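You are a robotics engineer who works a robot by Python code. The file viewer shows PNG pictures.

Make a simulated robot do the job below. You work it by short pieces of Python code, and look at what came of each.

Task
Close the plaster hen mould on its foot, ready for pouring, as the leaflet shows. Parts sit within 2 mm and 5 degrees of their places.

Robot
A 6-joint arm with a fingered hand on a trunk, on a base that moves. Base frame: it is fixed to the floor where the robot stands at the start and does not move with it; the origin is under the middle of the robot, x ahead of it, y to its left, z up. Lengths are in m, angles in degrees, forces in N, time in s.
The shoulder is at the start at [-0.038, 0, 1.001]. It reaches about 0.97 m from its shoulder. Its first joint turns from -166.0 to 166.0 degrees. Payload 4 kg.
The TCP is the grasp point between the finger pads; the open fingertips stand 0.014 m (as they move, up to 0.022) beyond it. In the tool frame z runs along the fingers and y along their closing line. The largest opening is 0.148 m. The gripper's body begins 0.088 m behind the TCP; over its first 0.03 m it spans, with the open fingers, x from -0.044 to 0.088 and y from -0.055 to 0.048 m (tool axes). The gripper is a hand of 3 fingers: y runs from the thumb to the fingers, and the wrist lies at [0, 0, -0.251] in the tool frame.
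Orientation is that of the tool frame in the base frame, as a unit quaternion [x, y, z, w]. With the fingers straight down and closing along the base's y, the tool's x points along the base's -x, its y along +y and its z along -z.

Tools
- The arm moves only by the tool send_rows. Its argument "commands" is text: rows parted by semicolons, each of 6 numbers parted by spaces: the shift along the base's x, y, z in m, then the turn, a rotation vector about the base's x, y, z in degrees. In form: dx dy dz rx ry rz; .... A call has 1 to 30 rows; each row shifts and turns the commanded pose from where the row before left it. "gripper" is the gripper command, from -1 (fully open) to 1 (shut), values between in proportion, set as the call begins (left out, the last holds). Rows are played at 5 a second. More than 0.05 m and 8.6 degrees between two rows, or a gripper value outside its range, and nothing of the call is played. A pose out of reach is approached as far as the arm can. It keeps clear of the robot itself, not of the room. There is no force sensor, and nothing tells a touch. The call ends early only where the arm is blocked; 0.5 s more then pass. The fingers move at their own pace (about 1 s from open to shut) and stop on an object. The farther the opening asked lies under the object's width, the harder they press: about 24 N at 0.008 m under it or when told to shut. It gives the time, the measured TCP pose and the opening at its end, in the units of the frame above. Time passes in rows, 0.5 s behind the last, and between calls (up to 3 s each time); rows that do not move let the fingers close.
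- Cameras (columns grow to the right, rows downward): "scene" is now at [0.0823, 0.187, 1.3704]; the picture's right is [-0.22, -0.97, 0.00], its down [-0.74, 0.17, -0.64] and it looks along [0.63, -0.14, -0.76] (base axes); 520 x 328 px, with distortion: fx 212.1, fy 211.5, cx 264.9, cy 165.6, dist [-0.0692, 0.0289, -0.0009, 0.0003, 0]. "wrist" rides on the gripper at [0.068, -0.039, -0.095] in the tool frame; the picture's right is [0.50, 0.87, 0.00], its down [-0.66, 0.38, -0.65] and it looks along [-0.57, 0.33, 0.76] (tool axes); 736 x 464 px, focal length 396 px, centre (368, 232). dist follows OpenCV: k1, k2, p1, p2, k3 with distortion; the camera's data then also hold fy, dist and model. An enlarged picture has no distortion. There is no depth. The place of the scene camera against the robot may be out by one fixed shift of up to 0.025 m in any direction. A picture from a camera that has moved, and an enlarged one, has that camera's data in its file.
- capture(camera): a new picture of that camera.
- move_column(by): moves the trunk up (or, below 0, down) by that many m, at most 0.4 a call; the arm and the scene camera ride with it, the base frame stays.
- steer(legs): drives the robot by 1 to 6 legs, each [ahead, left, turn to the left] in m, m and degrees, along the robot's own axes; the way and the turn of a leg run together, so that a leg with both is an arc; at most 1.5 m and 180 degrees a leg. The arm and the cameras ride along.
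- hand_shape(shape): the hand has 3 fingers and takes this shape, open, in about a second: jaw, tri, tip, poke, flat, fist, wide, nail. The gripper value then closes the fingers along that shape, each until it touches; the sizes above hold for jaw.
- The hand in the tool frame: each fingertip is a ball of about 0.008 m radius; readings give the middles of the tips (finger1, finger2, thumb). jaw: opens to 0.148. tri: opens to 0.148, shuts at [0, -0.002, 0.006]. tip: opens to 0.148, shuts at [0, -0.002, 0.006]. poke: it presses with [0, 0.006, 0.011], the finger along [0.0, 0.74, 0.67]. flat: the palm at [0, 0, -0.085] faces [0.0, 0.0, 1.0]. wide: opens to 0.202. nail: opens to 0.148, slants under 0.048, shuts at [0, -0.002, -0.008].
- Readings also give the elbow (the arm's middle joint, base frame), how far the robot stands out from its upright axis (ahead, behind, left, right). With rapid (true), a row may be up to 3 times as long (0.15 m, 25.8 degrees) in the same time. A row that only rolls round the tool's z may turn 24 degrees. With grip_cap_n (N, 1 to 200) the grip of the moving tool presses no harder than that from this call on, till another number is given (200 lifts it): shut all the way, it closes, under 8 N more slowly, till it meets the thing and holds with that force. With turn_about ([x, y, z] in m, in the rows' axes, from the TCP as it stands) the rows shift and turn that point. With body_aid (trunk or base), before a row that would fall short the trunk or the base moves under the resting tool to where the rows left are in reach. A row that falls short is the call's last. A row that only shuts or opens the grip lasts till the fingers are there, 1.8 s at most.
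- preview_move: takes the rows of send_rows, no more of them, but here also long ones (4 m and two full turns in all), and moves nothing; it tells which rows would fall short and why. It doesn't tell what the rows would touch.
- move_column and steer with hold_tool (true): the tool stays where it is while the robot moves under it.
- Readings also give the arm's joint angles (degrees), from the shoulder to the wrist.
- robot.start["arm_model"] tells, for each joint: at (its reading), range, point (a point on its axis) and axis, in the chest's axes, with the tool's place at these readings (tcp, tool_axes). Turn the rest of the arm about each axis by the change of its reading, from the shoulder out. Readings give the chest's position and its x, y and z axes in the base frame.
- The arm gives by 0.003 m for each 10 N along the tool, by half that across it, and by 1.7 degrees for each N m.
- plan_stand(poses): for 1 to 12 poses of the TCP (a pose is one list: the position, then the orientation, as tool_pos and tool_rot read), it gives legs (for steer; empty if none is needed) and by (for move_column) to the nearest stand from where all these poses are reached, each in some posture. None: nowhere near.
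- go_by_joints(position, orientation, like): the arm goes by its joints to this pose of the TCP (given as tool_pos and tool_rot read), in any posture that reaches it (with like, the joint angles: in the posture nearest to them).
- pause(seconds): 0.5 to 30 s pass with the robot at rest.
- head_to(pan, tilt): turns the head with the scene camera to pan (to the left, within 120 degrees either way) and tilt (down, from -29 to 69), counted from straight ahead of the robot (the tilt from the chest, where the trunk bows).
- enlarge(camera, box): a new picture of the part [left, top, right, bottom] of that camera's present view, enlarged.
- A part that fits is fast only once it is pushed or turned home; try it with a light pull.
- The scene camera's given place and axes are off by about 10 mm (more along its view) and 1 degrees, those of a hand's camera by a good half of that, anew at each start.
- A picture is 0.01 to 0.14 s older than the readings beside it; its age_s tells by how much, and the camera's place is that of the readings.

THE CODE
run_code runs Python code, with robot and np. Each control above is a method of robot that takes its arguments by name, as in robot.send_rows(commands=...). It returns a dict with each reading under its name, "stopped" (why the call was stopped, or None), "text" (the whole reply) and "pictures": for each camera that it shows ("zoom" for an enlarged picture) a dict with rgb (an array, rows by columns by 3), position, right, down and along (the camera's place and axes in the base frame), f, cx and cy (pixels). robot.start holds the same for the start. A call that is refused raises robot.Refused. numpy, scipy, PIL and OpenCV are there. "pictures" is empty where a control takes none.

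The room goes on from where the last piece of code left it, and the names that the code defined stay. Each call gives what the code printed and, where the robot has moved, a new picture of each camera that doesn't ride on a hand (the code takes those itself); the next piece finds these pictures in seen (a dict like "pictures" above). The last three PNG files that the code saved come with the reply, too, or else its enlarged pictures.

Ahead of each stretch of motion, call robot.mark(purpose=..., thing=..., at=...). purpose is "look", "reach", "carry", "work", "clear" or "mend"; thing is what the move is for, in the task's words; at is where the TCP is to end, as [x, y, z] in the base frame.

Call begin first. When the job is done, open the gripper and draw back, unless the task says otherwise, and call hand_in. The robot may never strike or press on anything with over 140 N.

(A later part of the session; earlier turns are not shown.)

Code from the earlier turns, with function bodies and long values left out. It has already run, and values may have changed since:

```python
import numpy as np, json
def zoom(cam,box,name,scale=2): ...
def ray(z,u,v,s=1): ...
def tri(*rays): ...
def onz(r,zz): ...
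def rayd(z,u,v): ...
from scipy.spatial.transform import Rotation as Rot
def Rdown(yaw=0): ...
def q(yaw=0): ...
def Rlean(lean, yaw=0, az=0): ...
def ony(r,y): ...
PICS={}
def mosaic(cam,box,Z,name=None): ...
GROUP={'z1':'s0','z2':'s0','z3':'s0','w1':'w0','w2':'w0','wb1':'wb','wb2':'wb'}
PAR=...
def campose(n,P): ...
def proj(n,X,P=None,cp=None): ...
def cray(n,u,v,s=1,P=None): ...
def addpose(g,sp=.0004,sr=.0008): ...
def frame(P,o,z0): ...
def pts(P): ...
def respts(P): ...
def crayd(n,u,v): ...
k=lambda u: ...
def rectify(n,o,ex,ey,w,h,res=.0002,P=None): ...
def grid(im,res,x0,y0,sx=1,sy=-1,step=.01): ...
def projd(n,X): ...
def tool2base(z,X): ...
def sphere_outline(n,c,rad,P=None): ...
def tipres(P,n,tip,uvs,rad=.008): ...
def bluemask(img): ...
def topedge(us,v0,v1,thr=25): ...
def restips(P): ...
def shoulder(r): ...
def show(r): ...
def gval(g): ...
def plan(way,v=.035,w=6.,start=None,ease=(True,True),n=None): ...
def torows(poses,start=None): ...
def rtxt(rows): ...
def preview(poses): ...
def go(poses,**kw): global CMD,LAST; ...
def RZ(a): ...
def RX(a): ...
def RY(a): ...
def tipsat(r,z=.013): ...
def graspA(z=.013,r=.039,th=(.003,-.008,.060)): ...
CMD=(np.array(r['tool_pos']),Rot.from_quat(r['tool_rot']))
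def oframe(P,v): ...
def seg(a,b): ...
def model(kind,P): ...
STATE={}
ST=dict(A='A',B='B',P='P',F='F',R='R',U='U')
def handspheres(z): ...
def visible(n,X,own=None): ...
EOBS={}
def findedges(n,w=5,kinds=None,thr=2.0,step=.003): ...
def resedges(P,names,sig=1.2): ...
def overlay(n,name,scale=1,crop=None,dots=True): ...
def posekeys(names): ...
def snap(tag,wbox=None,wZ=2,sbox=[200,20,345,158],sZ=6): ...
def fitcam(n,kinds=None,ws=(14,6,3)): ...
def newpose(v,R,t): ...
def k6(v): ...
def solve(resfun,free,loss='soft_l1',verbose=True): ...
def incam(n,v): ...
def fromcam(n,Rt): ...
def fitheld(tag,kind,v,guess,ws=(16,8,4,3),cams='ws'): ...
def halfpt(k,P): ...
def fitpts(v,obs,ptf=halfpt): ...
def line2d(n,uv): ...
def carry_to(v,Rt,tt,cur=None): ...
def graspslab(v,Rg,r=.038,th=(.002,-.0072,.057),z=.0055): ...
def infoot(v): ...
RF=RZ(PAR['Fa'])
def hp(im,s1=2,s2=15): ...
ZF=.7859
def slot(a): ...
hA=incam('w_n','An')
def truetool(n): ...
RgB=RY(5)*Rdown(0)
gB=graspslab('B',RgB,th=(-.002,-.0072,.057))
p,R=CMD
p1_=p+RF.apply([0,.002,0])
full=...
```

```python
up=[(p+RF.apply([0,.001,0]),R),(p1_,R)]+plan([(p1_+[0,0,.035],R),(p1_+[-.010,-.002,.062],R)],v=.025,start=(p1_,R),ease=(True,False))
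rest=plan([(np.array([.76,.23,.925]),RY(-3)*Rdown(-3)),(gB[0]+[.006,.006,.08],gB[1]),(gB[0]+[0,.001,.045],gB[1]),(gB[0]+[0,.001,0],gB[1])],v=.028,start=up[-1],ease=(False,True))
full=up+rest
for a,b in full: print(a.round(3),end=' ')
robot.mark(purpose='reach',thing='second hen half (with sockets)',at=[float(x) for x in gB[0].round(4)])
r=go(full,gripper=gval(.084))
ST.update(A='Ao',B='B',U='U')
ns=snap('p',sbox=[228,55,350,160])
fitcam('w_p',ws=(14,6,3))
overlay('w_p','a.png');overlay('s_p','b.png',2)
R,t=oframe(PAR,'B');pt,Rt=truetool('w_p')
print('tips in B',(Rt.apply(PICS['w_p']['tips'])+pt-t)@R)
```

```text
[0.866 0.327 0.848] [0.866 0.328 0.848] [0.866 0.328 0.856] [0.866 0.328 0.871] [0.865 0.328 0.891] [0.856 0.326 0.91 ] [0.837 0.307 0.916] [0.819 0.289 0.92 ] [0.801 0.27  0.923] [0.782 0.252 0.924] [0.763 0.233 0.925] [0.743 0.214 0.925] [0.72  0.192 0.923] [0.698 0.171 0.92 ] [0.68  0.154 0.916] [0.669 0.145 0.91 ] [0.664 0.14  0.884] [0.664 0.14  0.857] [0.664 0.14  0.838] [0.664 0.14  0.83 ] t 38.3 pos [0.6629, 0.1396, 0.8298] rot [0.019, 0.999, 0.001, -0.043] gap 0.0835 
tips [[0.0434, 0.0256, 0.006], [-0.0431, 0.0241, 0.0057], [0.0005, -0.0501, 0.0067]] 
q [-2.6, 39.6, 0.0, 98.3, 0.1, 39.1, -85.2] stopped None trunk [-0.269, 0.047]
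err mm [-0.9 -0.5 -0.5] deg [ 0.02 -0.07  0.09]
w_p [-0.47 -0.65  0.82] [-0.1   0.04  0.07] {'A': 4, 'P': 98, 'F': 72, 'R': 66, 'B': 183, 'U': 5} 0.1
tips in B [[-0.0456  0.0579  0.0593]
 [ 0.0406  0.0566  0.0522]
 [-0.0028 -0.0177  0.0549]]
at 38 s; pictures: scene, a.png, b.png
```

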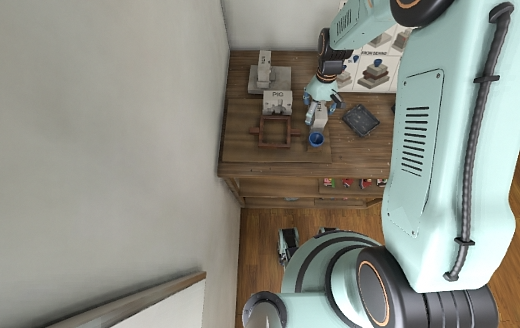

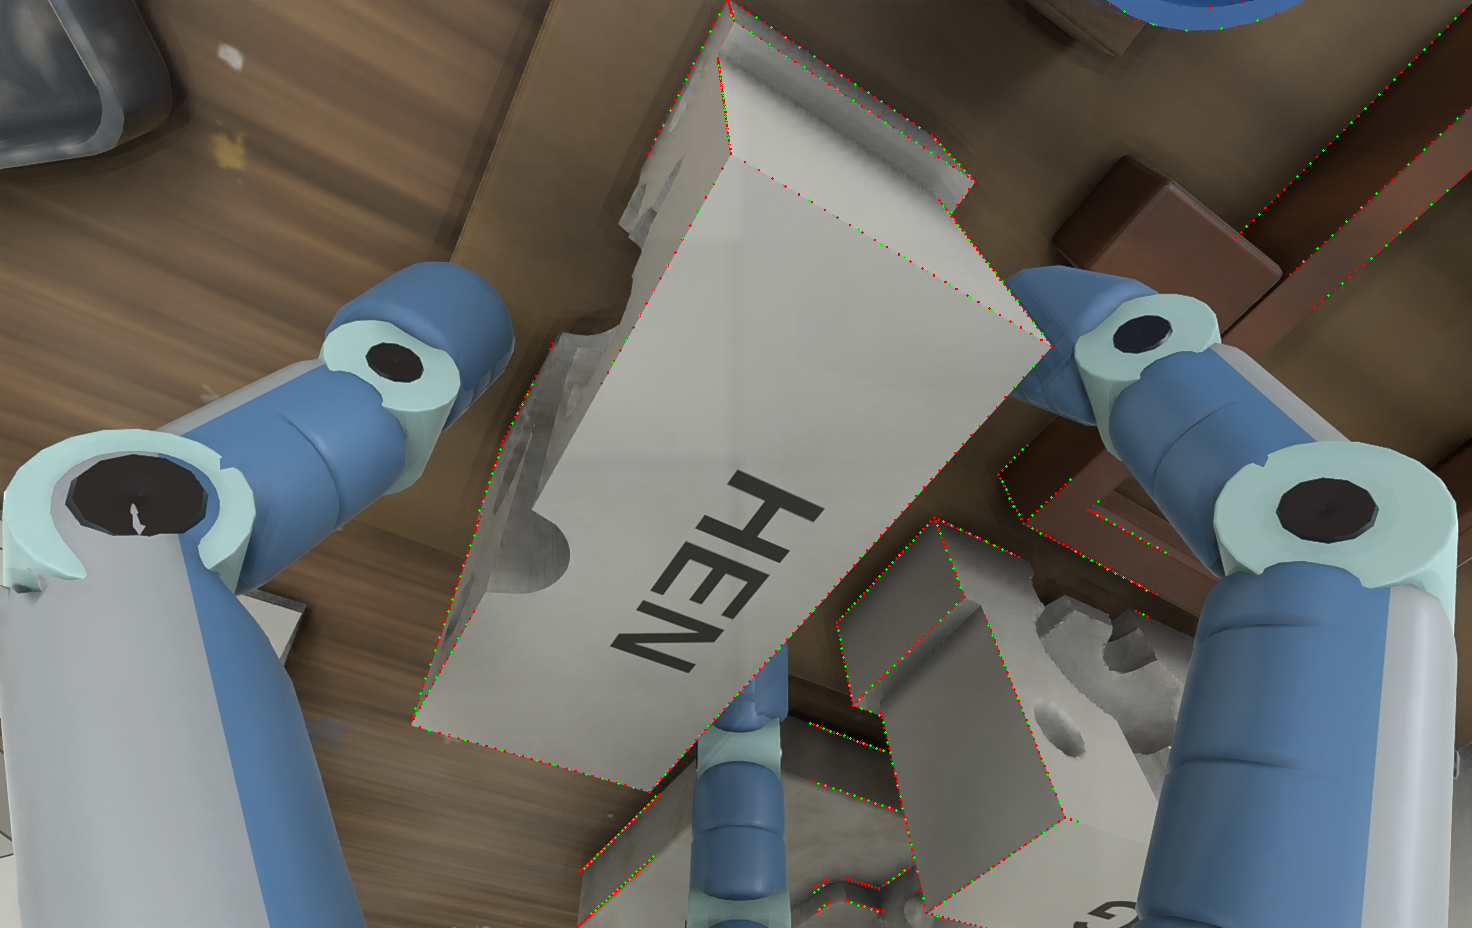

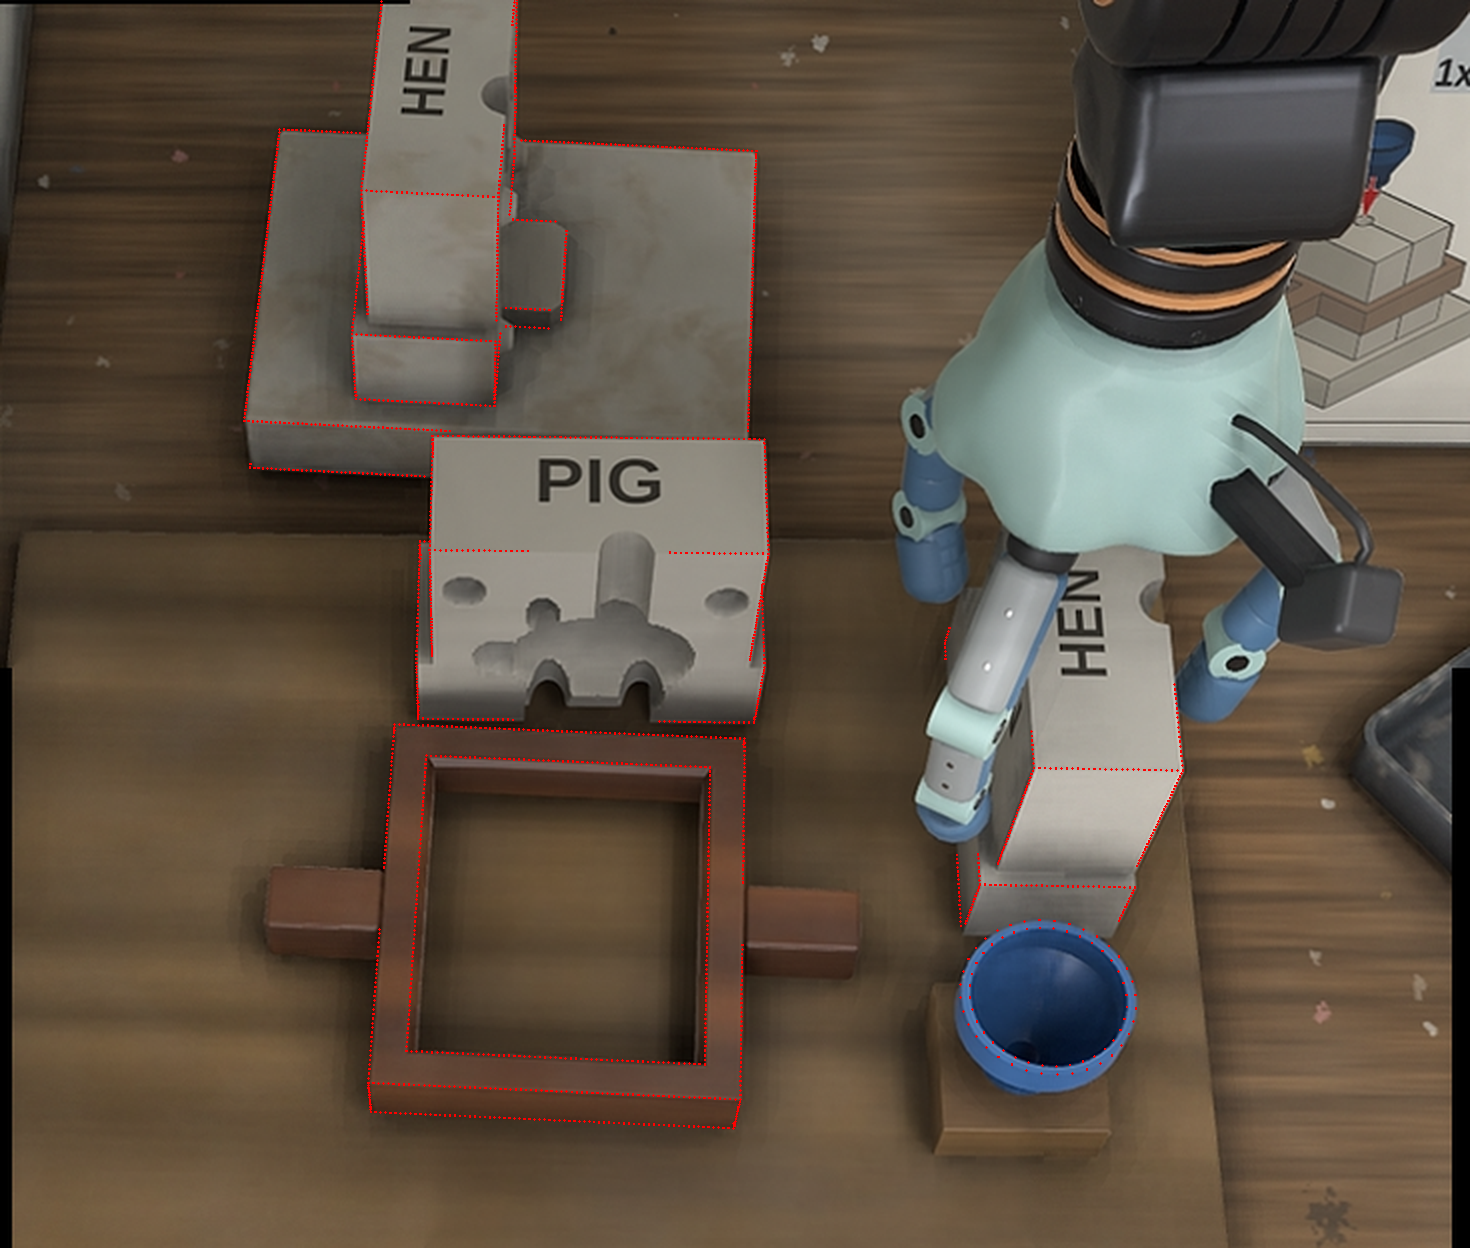

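```python
r=robot.send_rows(commands='0 0 0 0 0 0',gripper=gval(.050));LAST=r;show(r)
ns=snap('q',sbox=[270,70,356,150])
fitheld('q','B','Bq',oframe(PAR,'B'),ws=(10,4,3))
R,t=oframe(PAR,'Bq');pt,Rt=truetool('w_q')
tb=(Rt.apply(PICS['w_q']['tips'])+pt-t)@R;print('tips in B',tb)
overlay('w_q','a.png')
```

```text
t 39.6 pos [0.6634, 0.1412, 0.8298] rot [0.019, 0.999, 0.001, -0.043] gap 0.0503 
tips [[0.0177, 0.0159, 0.0027], [-0.0178, 0.0162, 0.0025], [0.0001, -0.036, 0.006]] 
q [-2.7, 39.5, 0.0, 98.4, 0.0, 39.0, -85.1] stopped None trunk [-0.269, 0.047]
err mm [-0.4  1.1 -0.5] deg [ 0.02 -0.07  0.09]
Bqx=0.6645±0.0001; Bqy=0.1100±0.0001; Bqz_=0.7677±0.0001; Bqr=0.0955±0.0650; Bqp=-0.0015±0.0524; Bqa=-2.4032±0.0460
w_q [-0.1   0.76  0.15] [ 0.07 -0.04  0.01] {'A': 2, 'P': 66, 'F': 47, 'R': 56, 'B': 172, 'U': 4} 0.09
s_q [-0.12  0.02  0.15] [ 0.01 -0.01  0.01] {'P': 84, 'F': 59, 'R': 144, 'B': 117, 'U': 62} 0.09
tips in B [[-0.02    0.0468  0.0609]
 [ 0.0154  0.0473  0.0581]
 [-0.0025 -0.005   0.0562]]
at 40 s; pictures: scene, a.png
```

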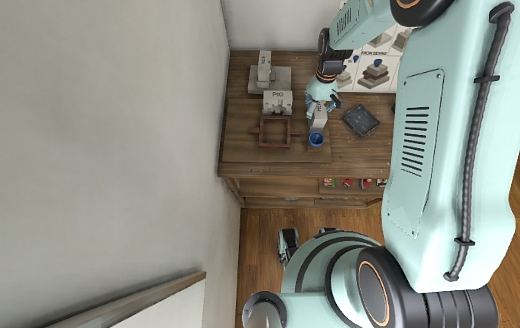

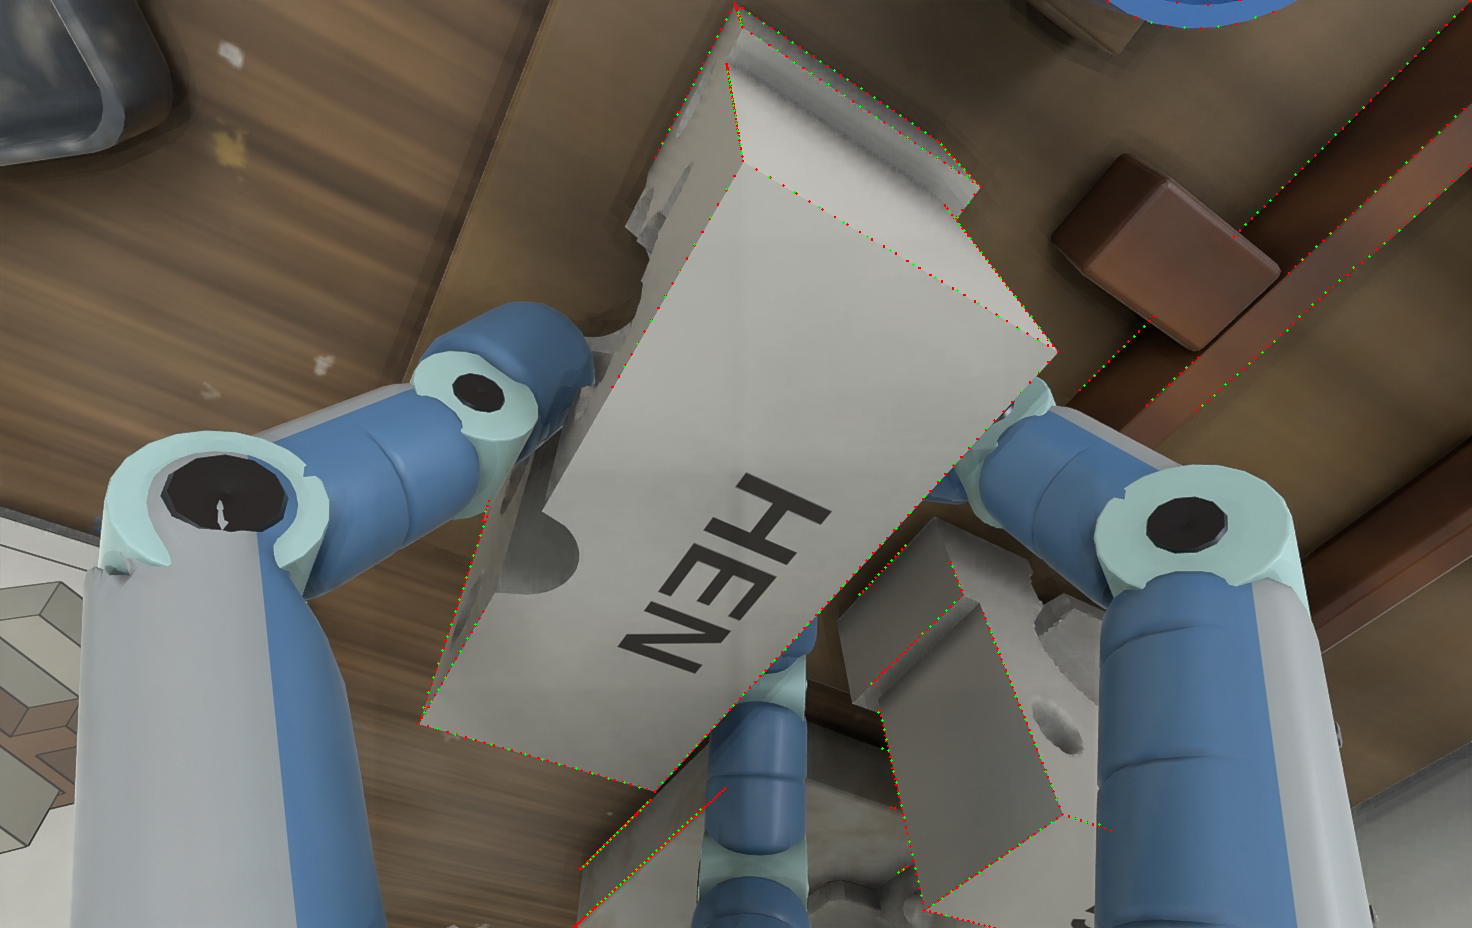

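```python
robot.mark(purpose='carry',thing='second hen half (with sockets)',at=[float(x) for x in slot([0,-.075,.063]).round(4)])
hB=incam('w_q','Bq')
p,R=CMD
r=go(plan([(p+[0,0,.014],R)],v=.005))
ns=snap('r',sbox=[270,70,356,150])
fitheld('r','B','Br',fromcam('w_r',hB),ws=(24,16,8,4,3))
overlay('w_r','a.png')
R,t=oframe(PAR,'Br');pt,Rt=truetool('w_r')
print('tips in B',(Rt.apply(PICS['w_r']['tips'])+pt-t)@R)
# finger geometry from the joint pins
for nm,a,b in(('distal pin',(182,271),(819,713)),('middle pin',(145,494),(860,602))):
    X,e=tri(cray('w_cfull',*a),cray('s_hand',*b,2));z=PICS['w_cfull'];print(nm,Rot.from_quat(z['tool_rot']).inv().apply(X-z['tool_pos']),e)
```

```text
t 41.1 pos [0.6635, 0.1389, 0.8427] rot [0.019, 0.999, 0.002, -0.043] gap 0.0512 
tips [[0.0242, 0.0177, 0.0046], [-0.0249, 0.0161, 0.0061], [-0.0002, -0.0368, 0.0065]] 
q [-2.5, 38.0, 0.0, 98.6, 0.2, 40.4, -85.4] stopped None trunk [-0.269, 0.047]
err mm [-0.3 -1.2 -1.6] deg [ 0.13 -0.07  0.09]
Brx=0.6648±0.0001; Bry=0.1087±0.0001; Brz_=0.7794±0.0001; Brr=-0.5828±0.0610; Brp=-0.2556±0.0384; Bra=-2.3715±0.0363
w_r [0.39 0.08 0.21] [0.02 0.01 0.09] {'A': 19, 'P': 88, 'F': 74, 'R': 48, 'B': 173, 'U': 3} 0.08
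s_r [-0.16 -0.01  0.14] [ 0.   -0.    0.01] {'P': 85, 'F': 56, 'R': 139, 'B': 116, 'U': 61} 0.08
tips in B [[-0.0266  0.0479  0.0619]
 [ 0.0222  0.0466  0.056 ]
 [-0.0022 -0.0064  0.0572]]
distal pin [ 0.0044 -0.0787 -0.0135] 0.0003137120066145173
middle pin [ 0.0054 -0.0665 -0.0447] 3.9202612767919436e-05
at 41 s; pictures: scene, a.png
```

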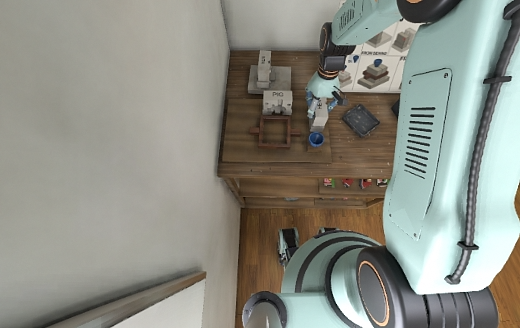

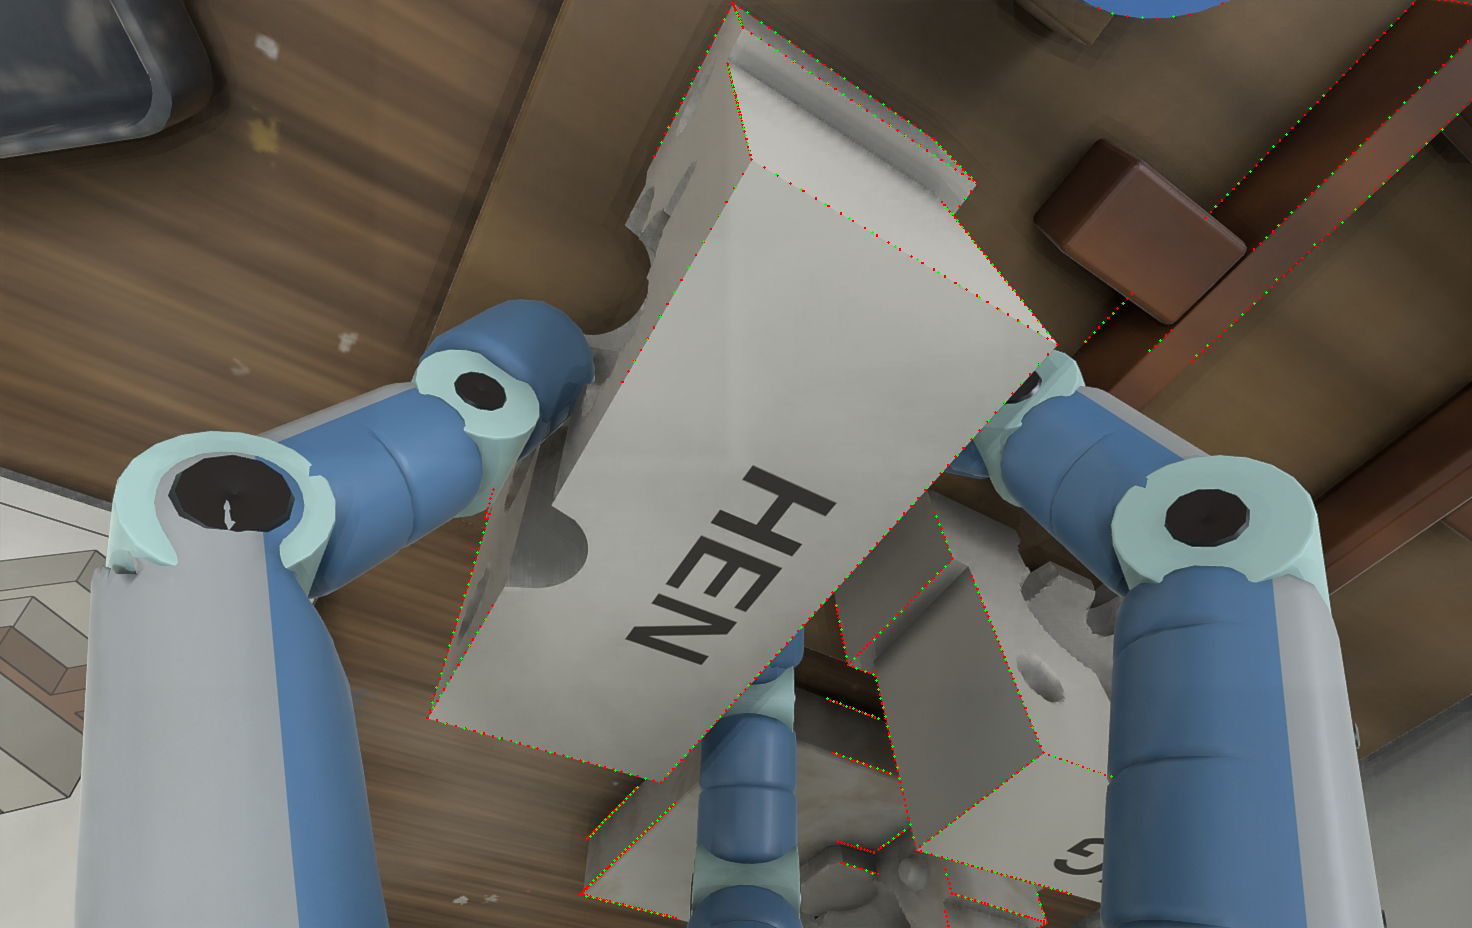

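```python
hB=incam('w_r','Br')
def Bpose(c,yaw): return carry_to('Br',RZ(yaw),np.array(c)-RZ(yaw).apply([0,.021,0]))
yB=PAR['Fa']-180
way=[Bpose([.675,.13,.812],-25),Bpose([.74,.132,.823],-100),Bpose([.812,.17,.82],-160),Bpose(slot([-.003,-.068,.022]),yB+1),Bpose(slot([0,-.064,.005]),yB)]
plB=plan(way,v=.02,w=7.6)
_=preview(plB)
def boxpts(B,step=.005):
    out=[]
    for lo,hi in B:
        g=np.stack(np.meshgrid(*[np.linspace(a,b,max(2,int((b-a)/step)+1)) for a,b in zip(lo,hi)],indexing='ij'),-1).reshape(-1,3)
        out.append(g[(np.isclose(g,lo)|np.isclose(g,hi)).any(1)])
    return np.concatenate(out)
def dist_obj(X,kind,v):
    R,t=oframe(PAR,v);Xl=(X-t)@R;B=model(kind,PAR)[1]
    if kind=='U': B=np.array([((-.025,-.025,0),(.025,.025,.055))])
    return np.min([np.linalg.norm(np.maximum(np.maximum(lo-Xl,Xl-hi),0),axis=1) for lo,hi in B],0)
def handpts(r,rad=.0105):
    rr=[.037,.05,.082];kn=np.interp(r,rr,[.061,.067,.0665]);dj=np.interp(r,rr,[.047,.057,.0787]);S=[]
    for a in(30,150,270):
        u=np.array([np.cos(np.radians(a)),np.sin(np.radians(a)),0]);c=[u*.032+[0,0,-.09],u*kn+[0,0,-.0447],u*dj+[0,0,-.0135],u*r+[0,0,.005]]
        for p_,q_ in zip(c[:-1],c[1:]): S+=[np.r_[p_+(q_-p_)*s,rad] for s in np.linspace(0,1,8)]
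    S+=[[0,0,-.13,.048],[.07,-.04,-.10,.025]]
    return np.array(S)
def leafdist(X): # leaflet as a box
    return np.linalg.norm(np.maximum(np.maximum(np.array([.82,-.4,.76])+np.c_[(X[:,2]-.76).clip(0)*.25,0*X[:,0],0*X[:,0]]-X,X-np.array([1.0,.072,1.05])),0),axis=1)
R0,t0=oframe(PAR,'Br');Xb=CMD[1].inv().apply(boxpts(model('B',PAR)[1])@R0.T+t0-CMD[0]);Hs=handpts(.037)
for p,R in plB:
    X=R.apply(Xb)+p;Hh=R.apply(Hs[:,:3])+p
    print(p.round(3),{k:(int(1000*dist_obj(X,k,v).min()),int(1000*(dist_obj(Hh,k,v)-Hs[:,3]).min())) for k,v in(('P','P'),('U','U'),('A','Ao'),('F','F'))},int(1000*leafdist(X).min()),int(1000*(leafdist(Hh)-Hs[:,3]).min()))
```

```text
28 rows, max 0.0234 7.3 every row is in reach
[0.665 0.14  0.849] {'P': (64, 51), 'U': (26, 45), 'A': (171, 151), 'F': (92, 112)} 111 148
[0.668 0.14  0.859] {'P': (65, 58), 'U': (26, 54), 'A': (174, 155), 'F': (94, 116)} 113 142
[0.672 0.14  0.871] {'P': (64, 62), 'U': (28, 67), 'A': (179, 161), 'F': (99, 121)} 114 135
[0.677 0.14  0.877] {'P': (62, 57), 'U': (32, 78), 'A': (184, 167), 'F': (104, 124)} 112 127
[0.683 0.139 0.879] {'P': (57, 51), 'U': (37, 84), 'A': (186, 172), 'F': (109, 125)} 106 118
[0.689 0.139 0.881] {'P': (49, 48), 'U': (44, 87), 'A': (183, 174), 'F': (112, 127)} 100 110
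[0.695 0.138 0.883] {'P': (40, 46), 'U': (52, 90), 'A': (176, 164), 'F': (111, 129)} 95 103
[0.702 0.137 0.884] {'P': (34, 46), 'U': (62, 94), 'A': (165, 156), 'F': (106, 129)} 90 97
[0.709 0.136 0.885] {'P': (32, 47), 'U': (73, 98), 'A': (154, 148), 'F': (99, 123)} 86 91
[0.717 0.135 0.886] {'P': (32, 49), 'U': (85, 104), 'A': (145, 141), 'F': (88, 117)} 83 87
[0.725 0.134 0.887] {'P': (32, 50), 'U': (98, 109), 'A': (136, 136), 'F': (77, 113)} 82 84
[0.732 0.133 0.888] {'P': (34, 54), 'U': (112, 116), 'A': (130, 132), 'F': (66, 109)} 80 82
[0.74  0.133 0.888] {'P': (35, 60), 'U': (125, 122), 'A': (125, 130), 'F': (58, 107)} 80 81
[0.748 0.132 0.888] {'P': (32, 67), 'U': (130, 130), 'A': (123, 130), 'F': (54, 106)} 79 80
[0.755 0.133 0.888] {'P': (30, 74), 'U': (132, 137), 'A': (123, 131), 'F': (53, 106)} 77 78
[0.763 0.134 0.888] {'P': (34, 68), 'U': (132, 145), 'A': (118, 133), 'F': (50, 107)} 74 75
[0.771 0.136 0.888] {'P': (44, 62), 'U': (133, 154), 'A': (109, 134), 'F': (46, 107)} 71 72
[0.779 0.139 0.888] {'P': (54, 58), 'U': (136, 164), 'A': (103, 128), 'F': (41, 107)} 69 70
[0.787 0.143 0.887] {'P': (60, 55), 'U': (141, 174), 'A': (98, 124), 'F': (39, 101)} 68 69
[0.795 0.147 0.887] {'P': (63, 55), 'U': (147, 186), 'A': (95, 118), 'F': (38, 95)} 67 68
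[0.804 0.153 0.886] {'P': (62, 58), 'U': (155, 199), 'A': (92, 106), 'F': (36, 90)} 69 69
[0.813 0.159 0.886] {'P': (57, 65), 'U': (164, 202), 'A': (89, 94), 'F': (35, 87)} 71 68
[0.822 0.167 0.885] {'P': (47, 74), 'U': (175, 206), 'A': (84, 82), 'F': (34, 85)} 77 69
[0.834 0.184 0.883] {'P': (41, 87), 'U': (191, 212), 'A': (70, 62), 'F': (32, 82)} 94 78
[0.846 0.204 0.879] {'P': (51, 80), 'U': (206, 218), 'A': (54, 40), 'F': (29, 77)} 114 93
[0.854 0.218 0.874] {'P': (59, 76), 'U': (214, 220), 'A': (46, 25), 'F': (23, 67)} 126 102
[0.857 0.221 0.863] {'P': (60, 73), 'U': (218, 219), 'A': (44, 17), 'F': (13, 56)} 128 105
[0.858 0.222 0.856] {'P': (61, 70), 'U': (218, 217), 'A': (43, 13), 'F': (6, 49)} 129 105
at 41 s; pictures: scene
```

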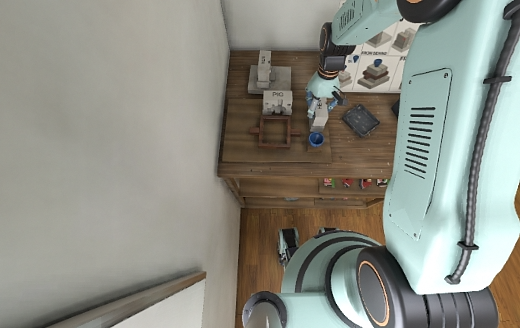

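```python
r=go(plB)
ST.pop('U',None)
ns=snap('s',sbox=[228,40,314,125])
for n in ns: STATE[n]['B']='Bs'
newpose('Bs',*fromcam('w_s',hB))
overlay('w_s','a.png');overlay('s_s','b.png',2)
```

```text
t 47.3 pos [0.8575, 0.2213, 0.856] rot [0.998, -0.037, 0.049, 0.007] gap 0.0517 
tips [[0.0242, 0.0177, 0.0046], [-0.0249, 0.0161, 0.0061], [-0.0002, -0.0368, 0.0065]] 
q [-9.4, 59.2, 0.0, 50.3, -3.8, 57.4, 105.4] stopped None trunk [-0.269, 0.047]
err mm [-0.1 -0.5 -0.1] deg [-0.04 -0.39  0.35]
at 47 s; pictures: scene, a.png, b.png
```

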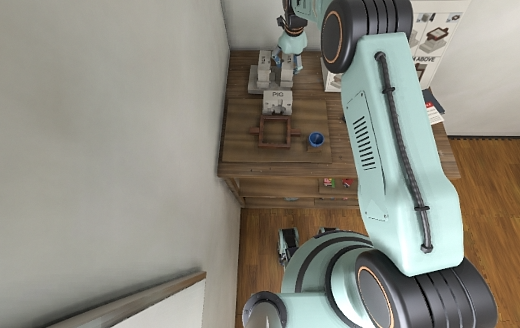

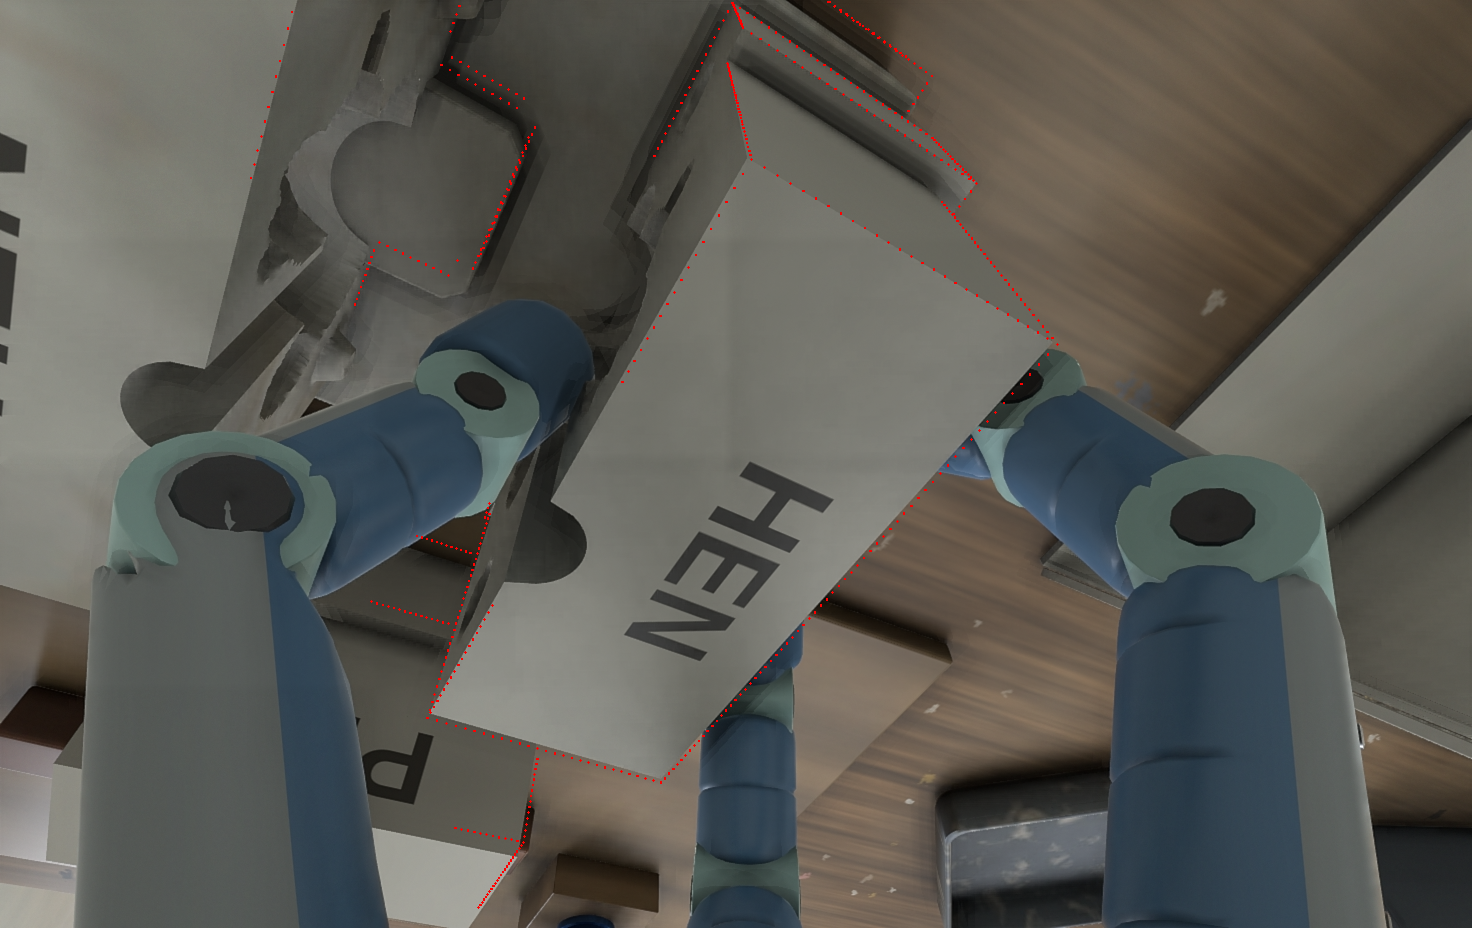

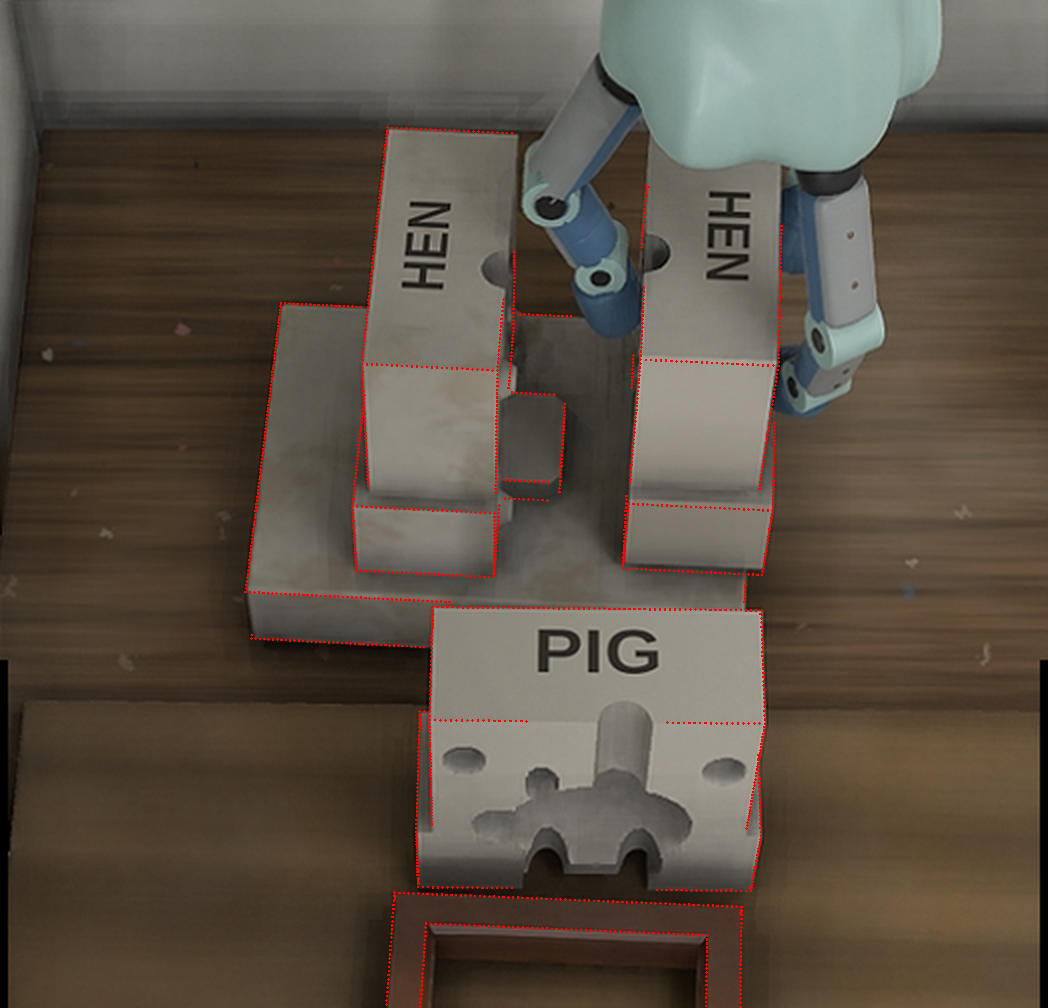

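```python
STATE['w_s'].pop('R',None)
addpose('w_s',.005,.002)
PAR['w_s_x']=.003
def f(P):
    R,t=oframe(P,'F');o=[]
    h=P['Fz']+P['Kh'];k=P['Kl']/2;l=P['Kw']/2;c=P['Kc']
    D=pts(P)
    X=np.array([R@[P['Kx']-k,-l+c,h]+t,R@[P['Kx']-k+c,-l,h]+t,D['Ptbf']])
    return ((proj('w_s',X,P)-np.array([(442,297),(466,288),(518,853)]))/4).ravel()
solve(f,posekeys(['w_s']),verbose=False);print([round(PAR[k_],4) for k_ in posekeys(['w_s'])])
fitheld('s','B','Bs',fromcam('w_s',hB),ws=(14,8,4,3))
infoot('Bs');infoot('Ao')
overlay('w_s','a.png')
```

```text
[0.0049, 0.0, -0.0003, -0.0001, -0.0001, -0.0001]
Bsx=0.8635±0.0001; Bsy=0.2525±0.0001; Bsz_=0.7902±0.0002; Bsr=0.3396±0.0741; Bsp=0.4259±0.0939; Bsa=175.6176±0.0434
w_s [ 4.8   0.2  -1.39] [-0.05  0.05  0.01] {'A': 10, 'P': 39, 'F': 29, 'B': 171} 0.07
s_s [-0.27 -0.    0.22] [-0.01 -0.    0.03] {'A': 163, 'P': 164, 'F': 131, 'R': 93, 'B': 138} 0.11
Bs in foot mm [  5.35 -42.58   4.33] deg [   0.34    0.43 -179.67]
Ao in foot mm [-0.05  0.76 -0.02] deg [-0.03 -0.02 -0.14]
at 47 s; pictures: a.png
```

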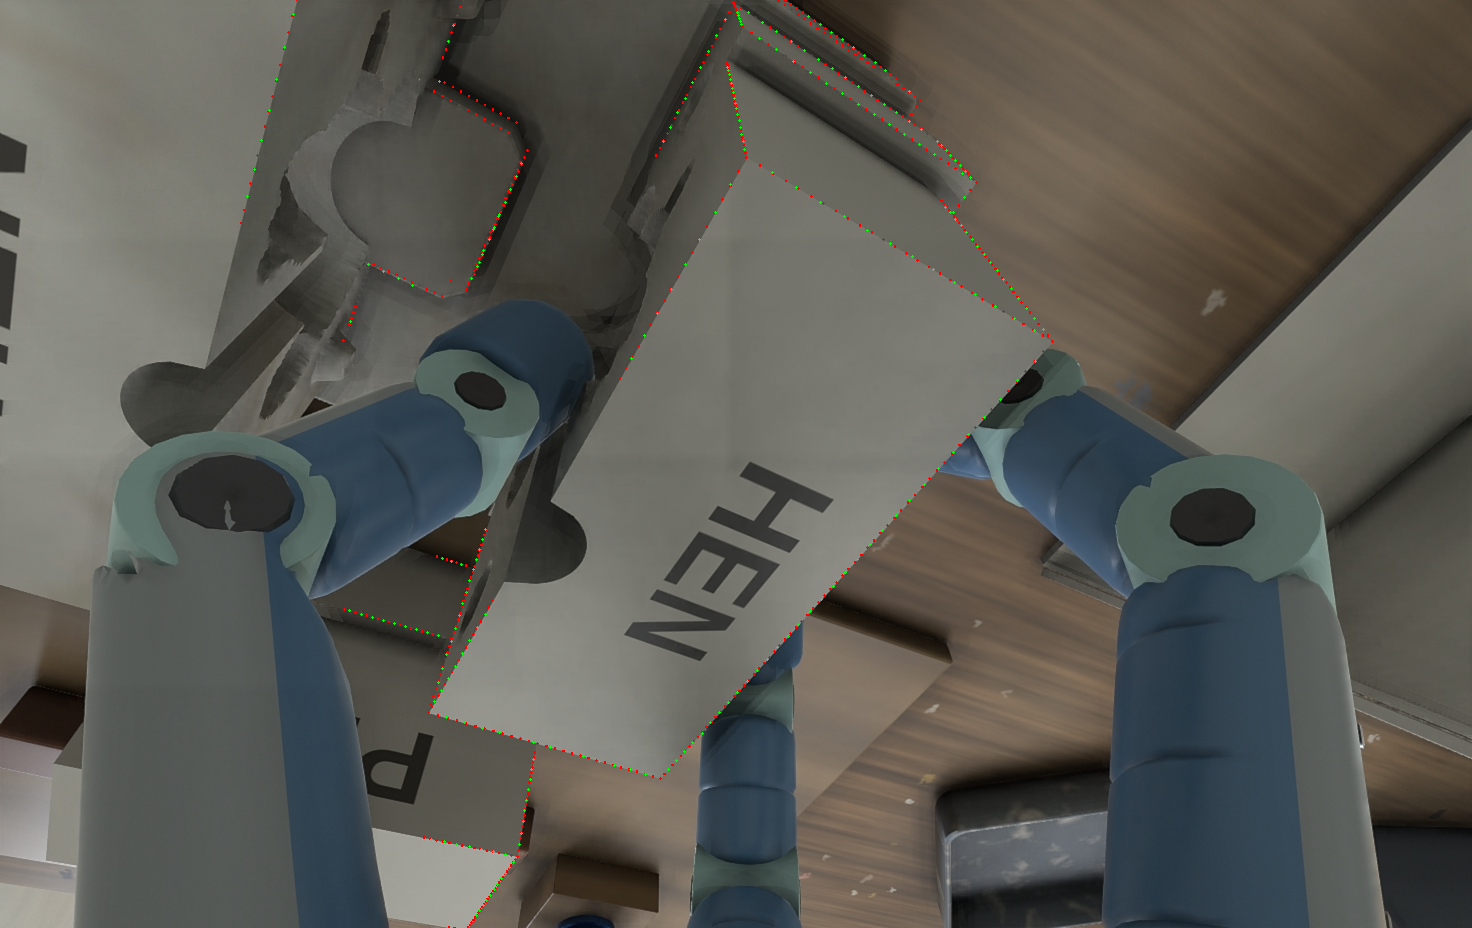

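```python
hB=incam('w_s','Bs')
way=[carry_to('Bs',RZ(yB),slot([0.0005,-.0438,.002])),carry_to('Bs',RZ(yB),slot([0,-.044,-.0005]))]
robot.mark(purpose='carry',thing='second hen half (with sockets)',at=[float(x) for x in way[-1][0].round(4)])
r=go(plan(way,v=.003,w=1))
ns=snap('t',sbox=[228,40,314,125])
for n in ns: STATE[n]['B']='Bt'
STATE['w_t'].pop('R',None);addpose('w_t',.005,.002);PAR['w_t_x']=.0048;PAR['w_t_z']=-.001
fitheld('t','B','Bt',fromcam('w_t',hB),ws=(14,8,4,3))
infoot('Bt');overlay('w_t','a.png');overlay('s_t','b.png',2)
```

```text
t 48.6 pos [0.8521, 0.2203, 0.8504] rot [0.998, -0.042, 0.043, 0.004] gap 0.0516 
tips [[0.0242, 0.0177, 0.0046], [-0.0249, 0.0161, 0.0061], [0.0001, -0.036, 0.006]] 
q [-9.2, 59.0, 0.0, 51.6, -3.2, 56.9, 105.6] stopped None trunk [-0.269, 0.047]
err mm [-0.4 -0.2 -0.7] deg [-0.01 -0.12  0.12]
Btx=0.8578±0.0001; Bty=0.2518±0.0001; Btz_=0.7858±0.0002; Btr=0.1343±0.0853; Btp=0.0165±0.0789; Bta=174.8904±0.0445
w_t [4.28 1.88 1.34] [-0.08 -0.02  0.01] {'A': 10, 'P': 35, 'F': 28, 'B': 167} 0.13
s_t [-0.35  0.01  0.3 ] [-0.   -0.    0.02] {'A': 173, 'P': 161, 'F': 127, 'R': 93, 'B': 140} 0.13
Bt in foot mm [ -0.34 -43.77  -0.08] deg [  0.13   0.02 179.61]
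at 49 s; pictures: scene, a.png, b.png
```

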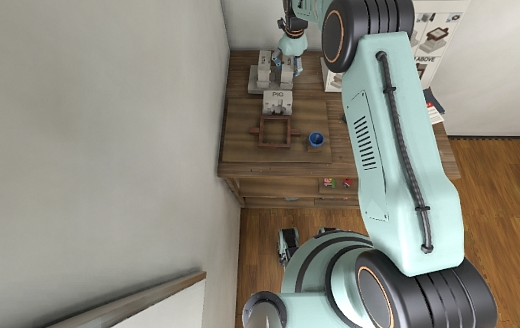

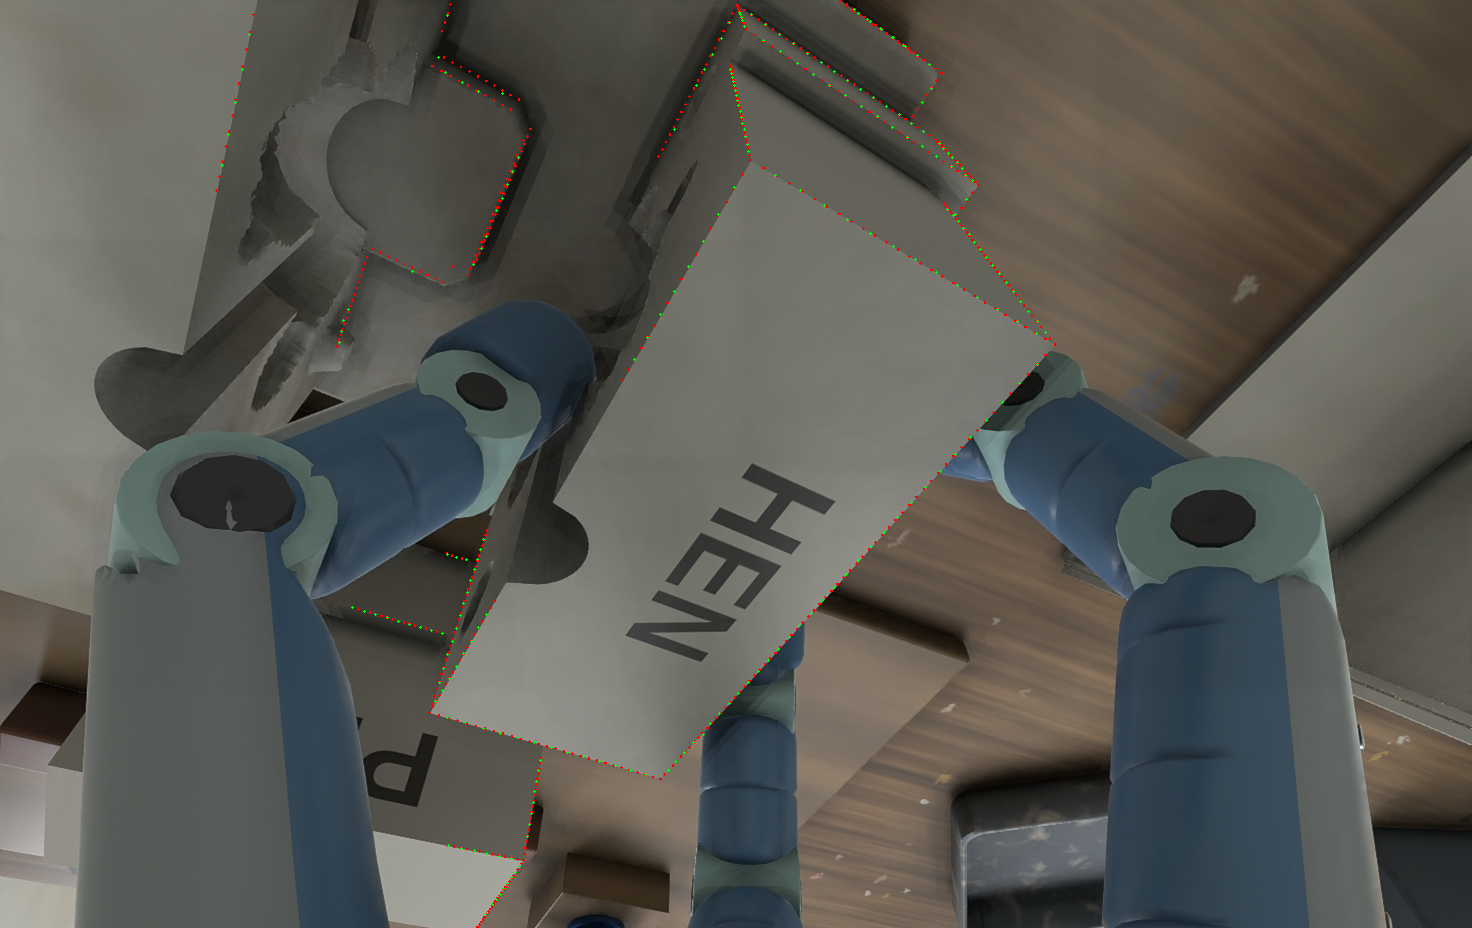

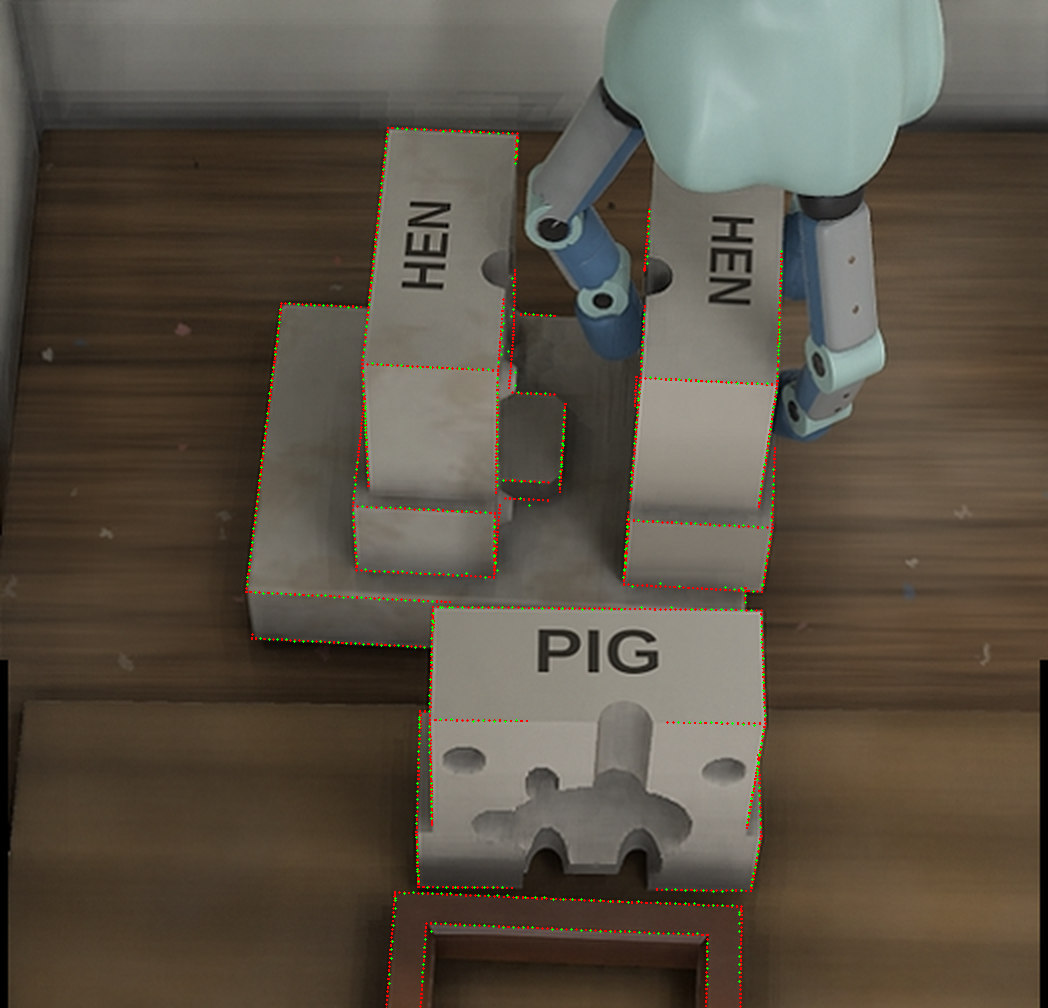

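```python
C0=np.array([.0675,-.0389,-.095])
def handeye(apply=False):
    rowsA=[];rowsb=[];names=[n for n in PICS if n.startswith('w_') and n not in GROUP and 'tool_pos' in PICS[n] and n in EOBS]
    for n in names:
        z=PICS[n];o,R=campose(n,PAR)[:2];Rt=truetool(n)[1].as_matrix()
        tp=(z['tool_pos']+(z['position']-Rt@C0))/2
        rowsA.append(np.c_[Rt,-np.eye(3)]);rowsb.append(o-tp)
    A=np.concatenate(rowsA);b=np.concatenate(rowsb)
    x=np.linalg.lstsq(A,b,rcond=None)[0];res=(A@x-b).reshape(-1,3);sd=res.std()*np.sqrt(np.diag(np.linalg.inv(A.T@A)))
    print('c',x[:3],'W',x[3:],'sd',sd,'res',res.std(0),len(names))
    return x
x=handeye()
Rm=Rot.from_euler('ZXZ',[-119.95,40.82,180],degrees=True)
print('present c',C0+Rm.apply([PAR['wtx'],PAR['wty'],PAR['wtz']]))
for n in ['w_j','w_m','w_n','w_p','w_r','w_s','w_t']:
    p,R=truetool(n);c=PICS[n]['cmd'];print(n,((p-c[0])*1000).round(2),np.degrees((R*c[1].inv()).as_rotvec()).round(2))
```

```text
c [ 0.076  -0.0459 -0.0981] W [-0.0026 -0.0008  0.0022] sd [0.0002 0.0002 0.0009 0.0002 0.0002 0.0009] res [0.0004 0.0005 0.0005] 18
present c [ 0.0736 -0.0454 -0.0962]
w_j [-1.08  0.5  -1.59] [ 0.02 -0.05  0.23]
w_m [-0.11 -0.23 -1.26] [ 0.12 -0.01  0.16]
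w_n [-0.67 -0.09 -0.52] [-0.05 -0.03 -0.14]
w_p [-0.24  0.62 -0.93] [ 0.05 -0.08  0.11]
w_r [-0.01 -0.36 -1.08] [ 0.14 -0.08  0.15]
w_s [ 5.21  0.69 -0.77] [-0.07 -0.17  0.31]
w_t [ 4.82  1.42 -0.33] [-0.08 -0.15  0.12]
at 49 s; pictures: none, as the robot has not moved
```

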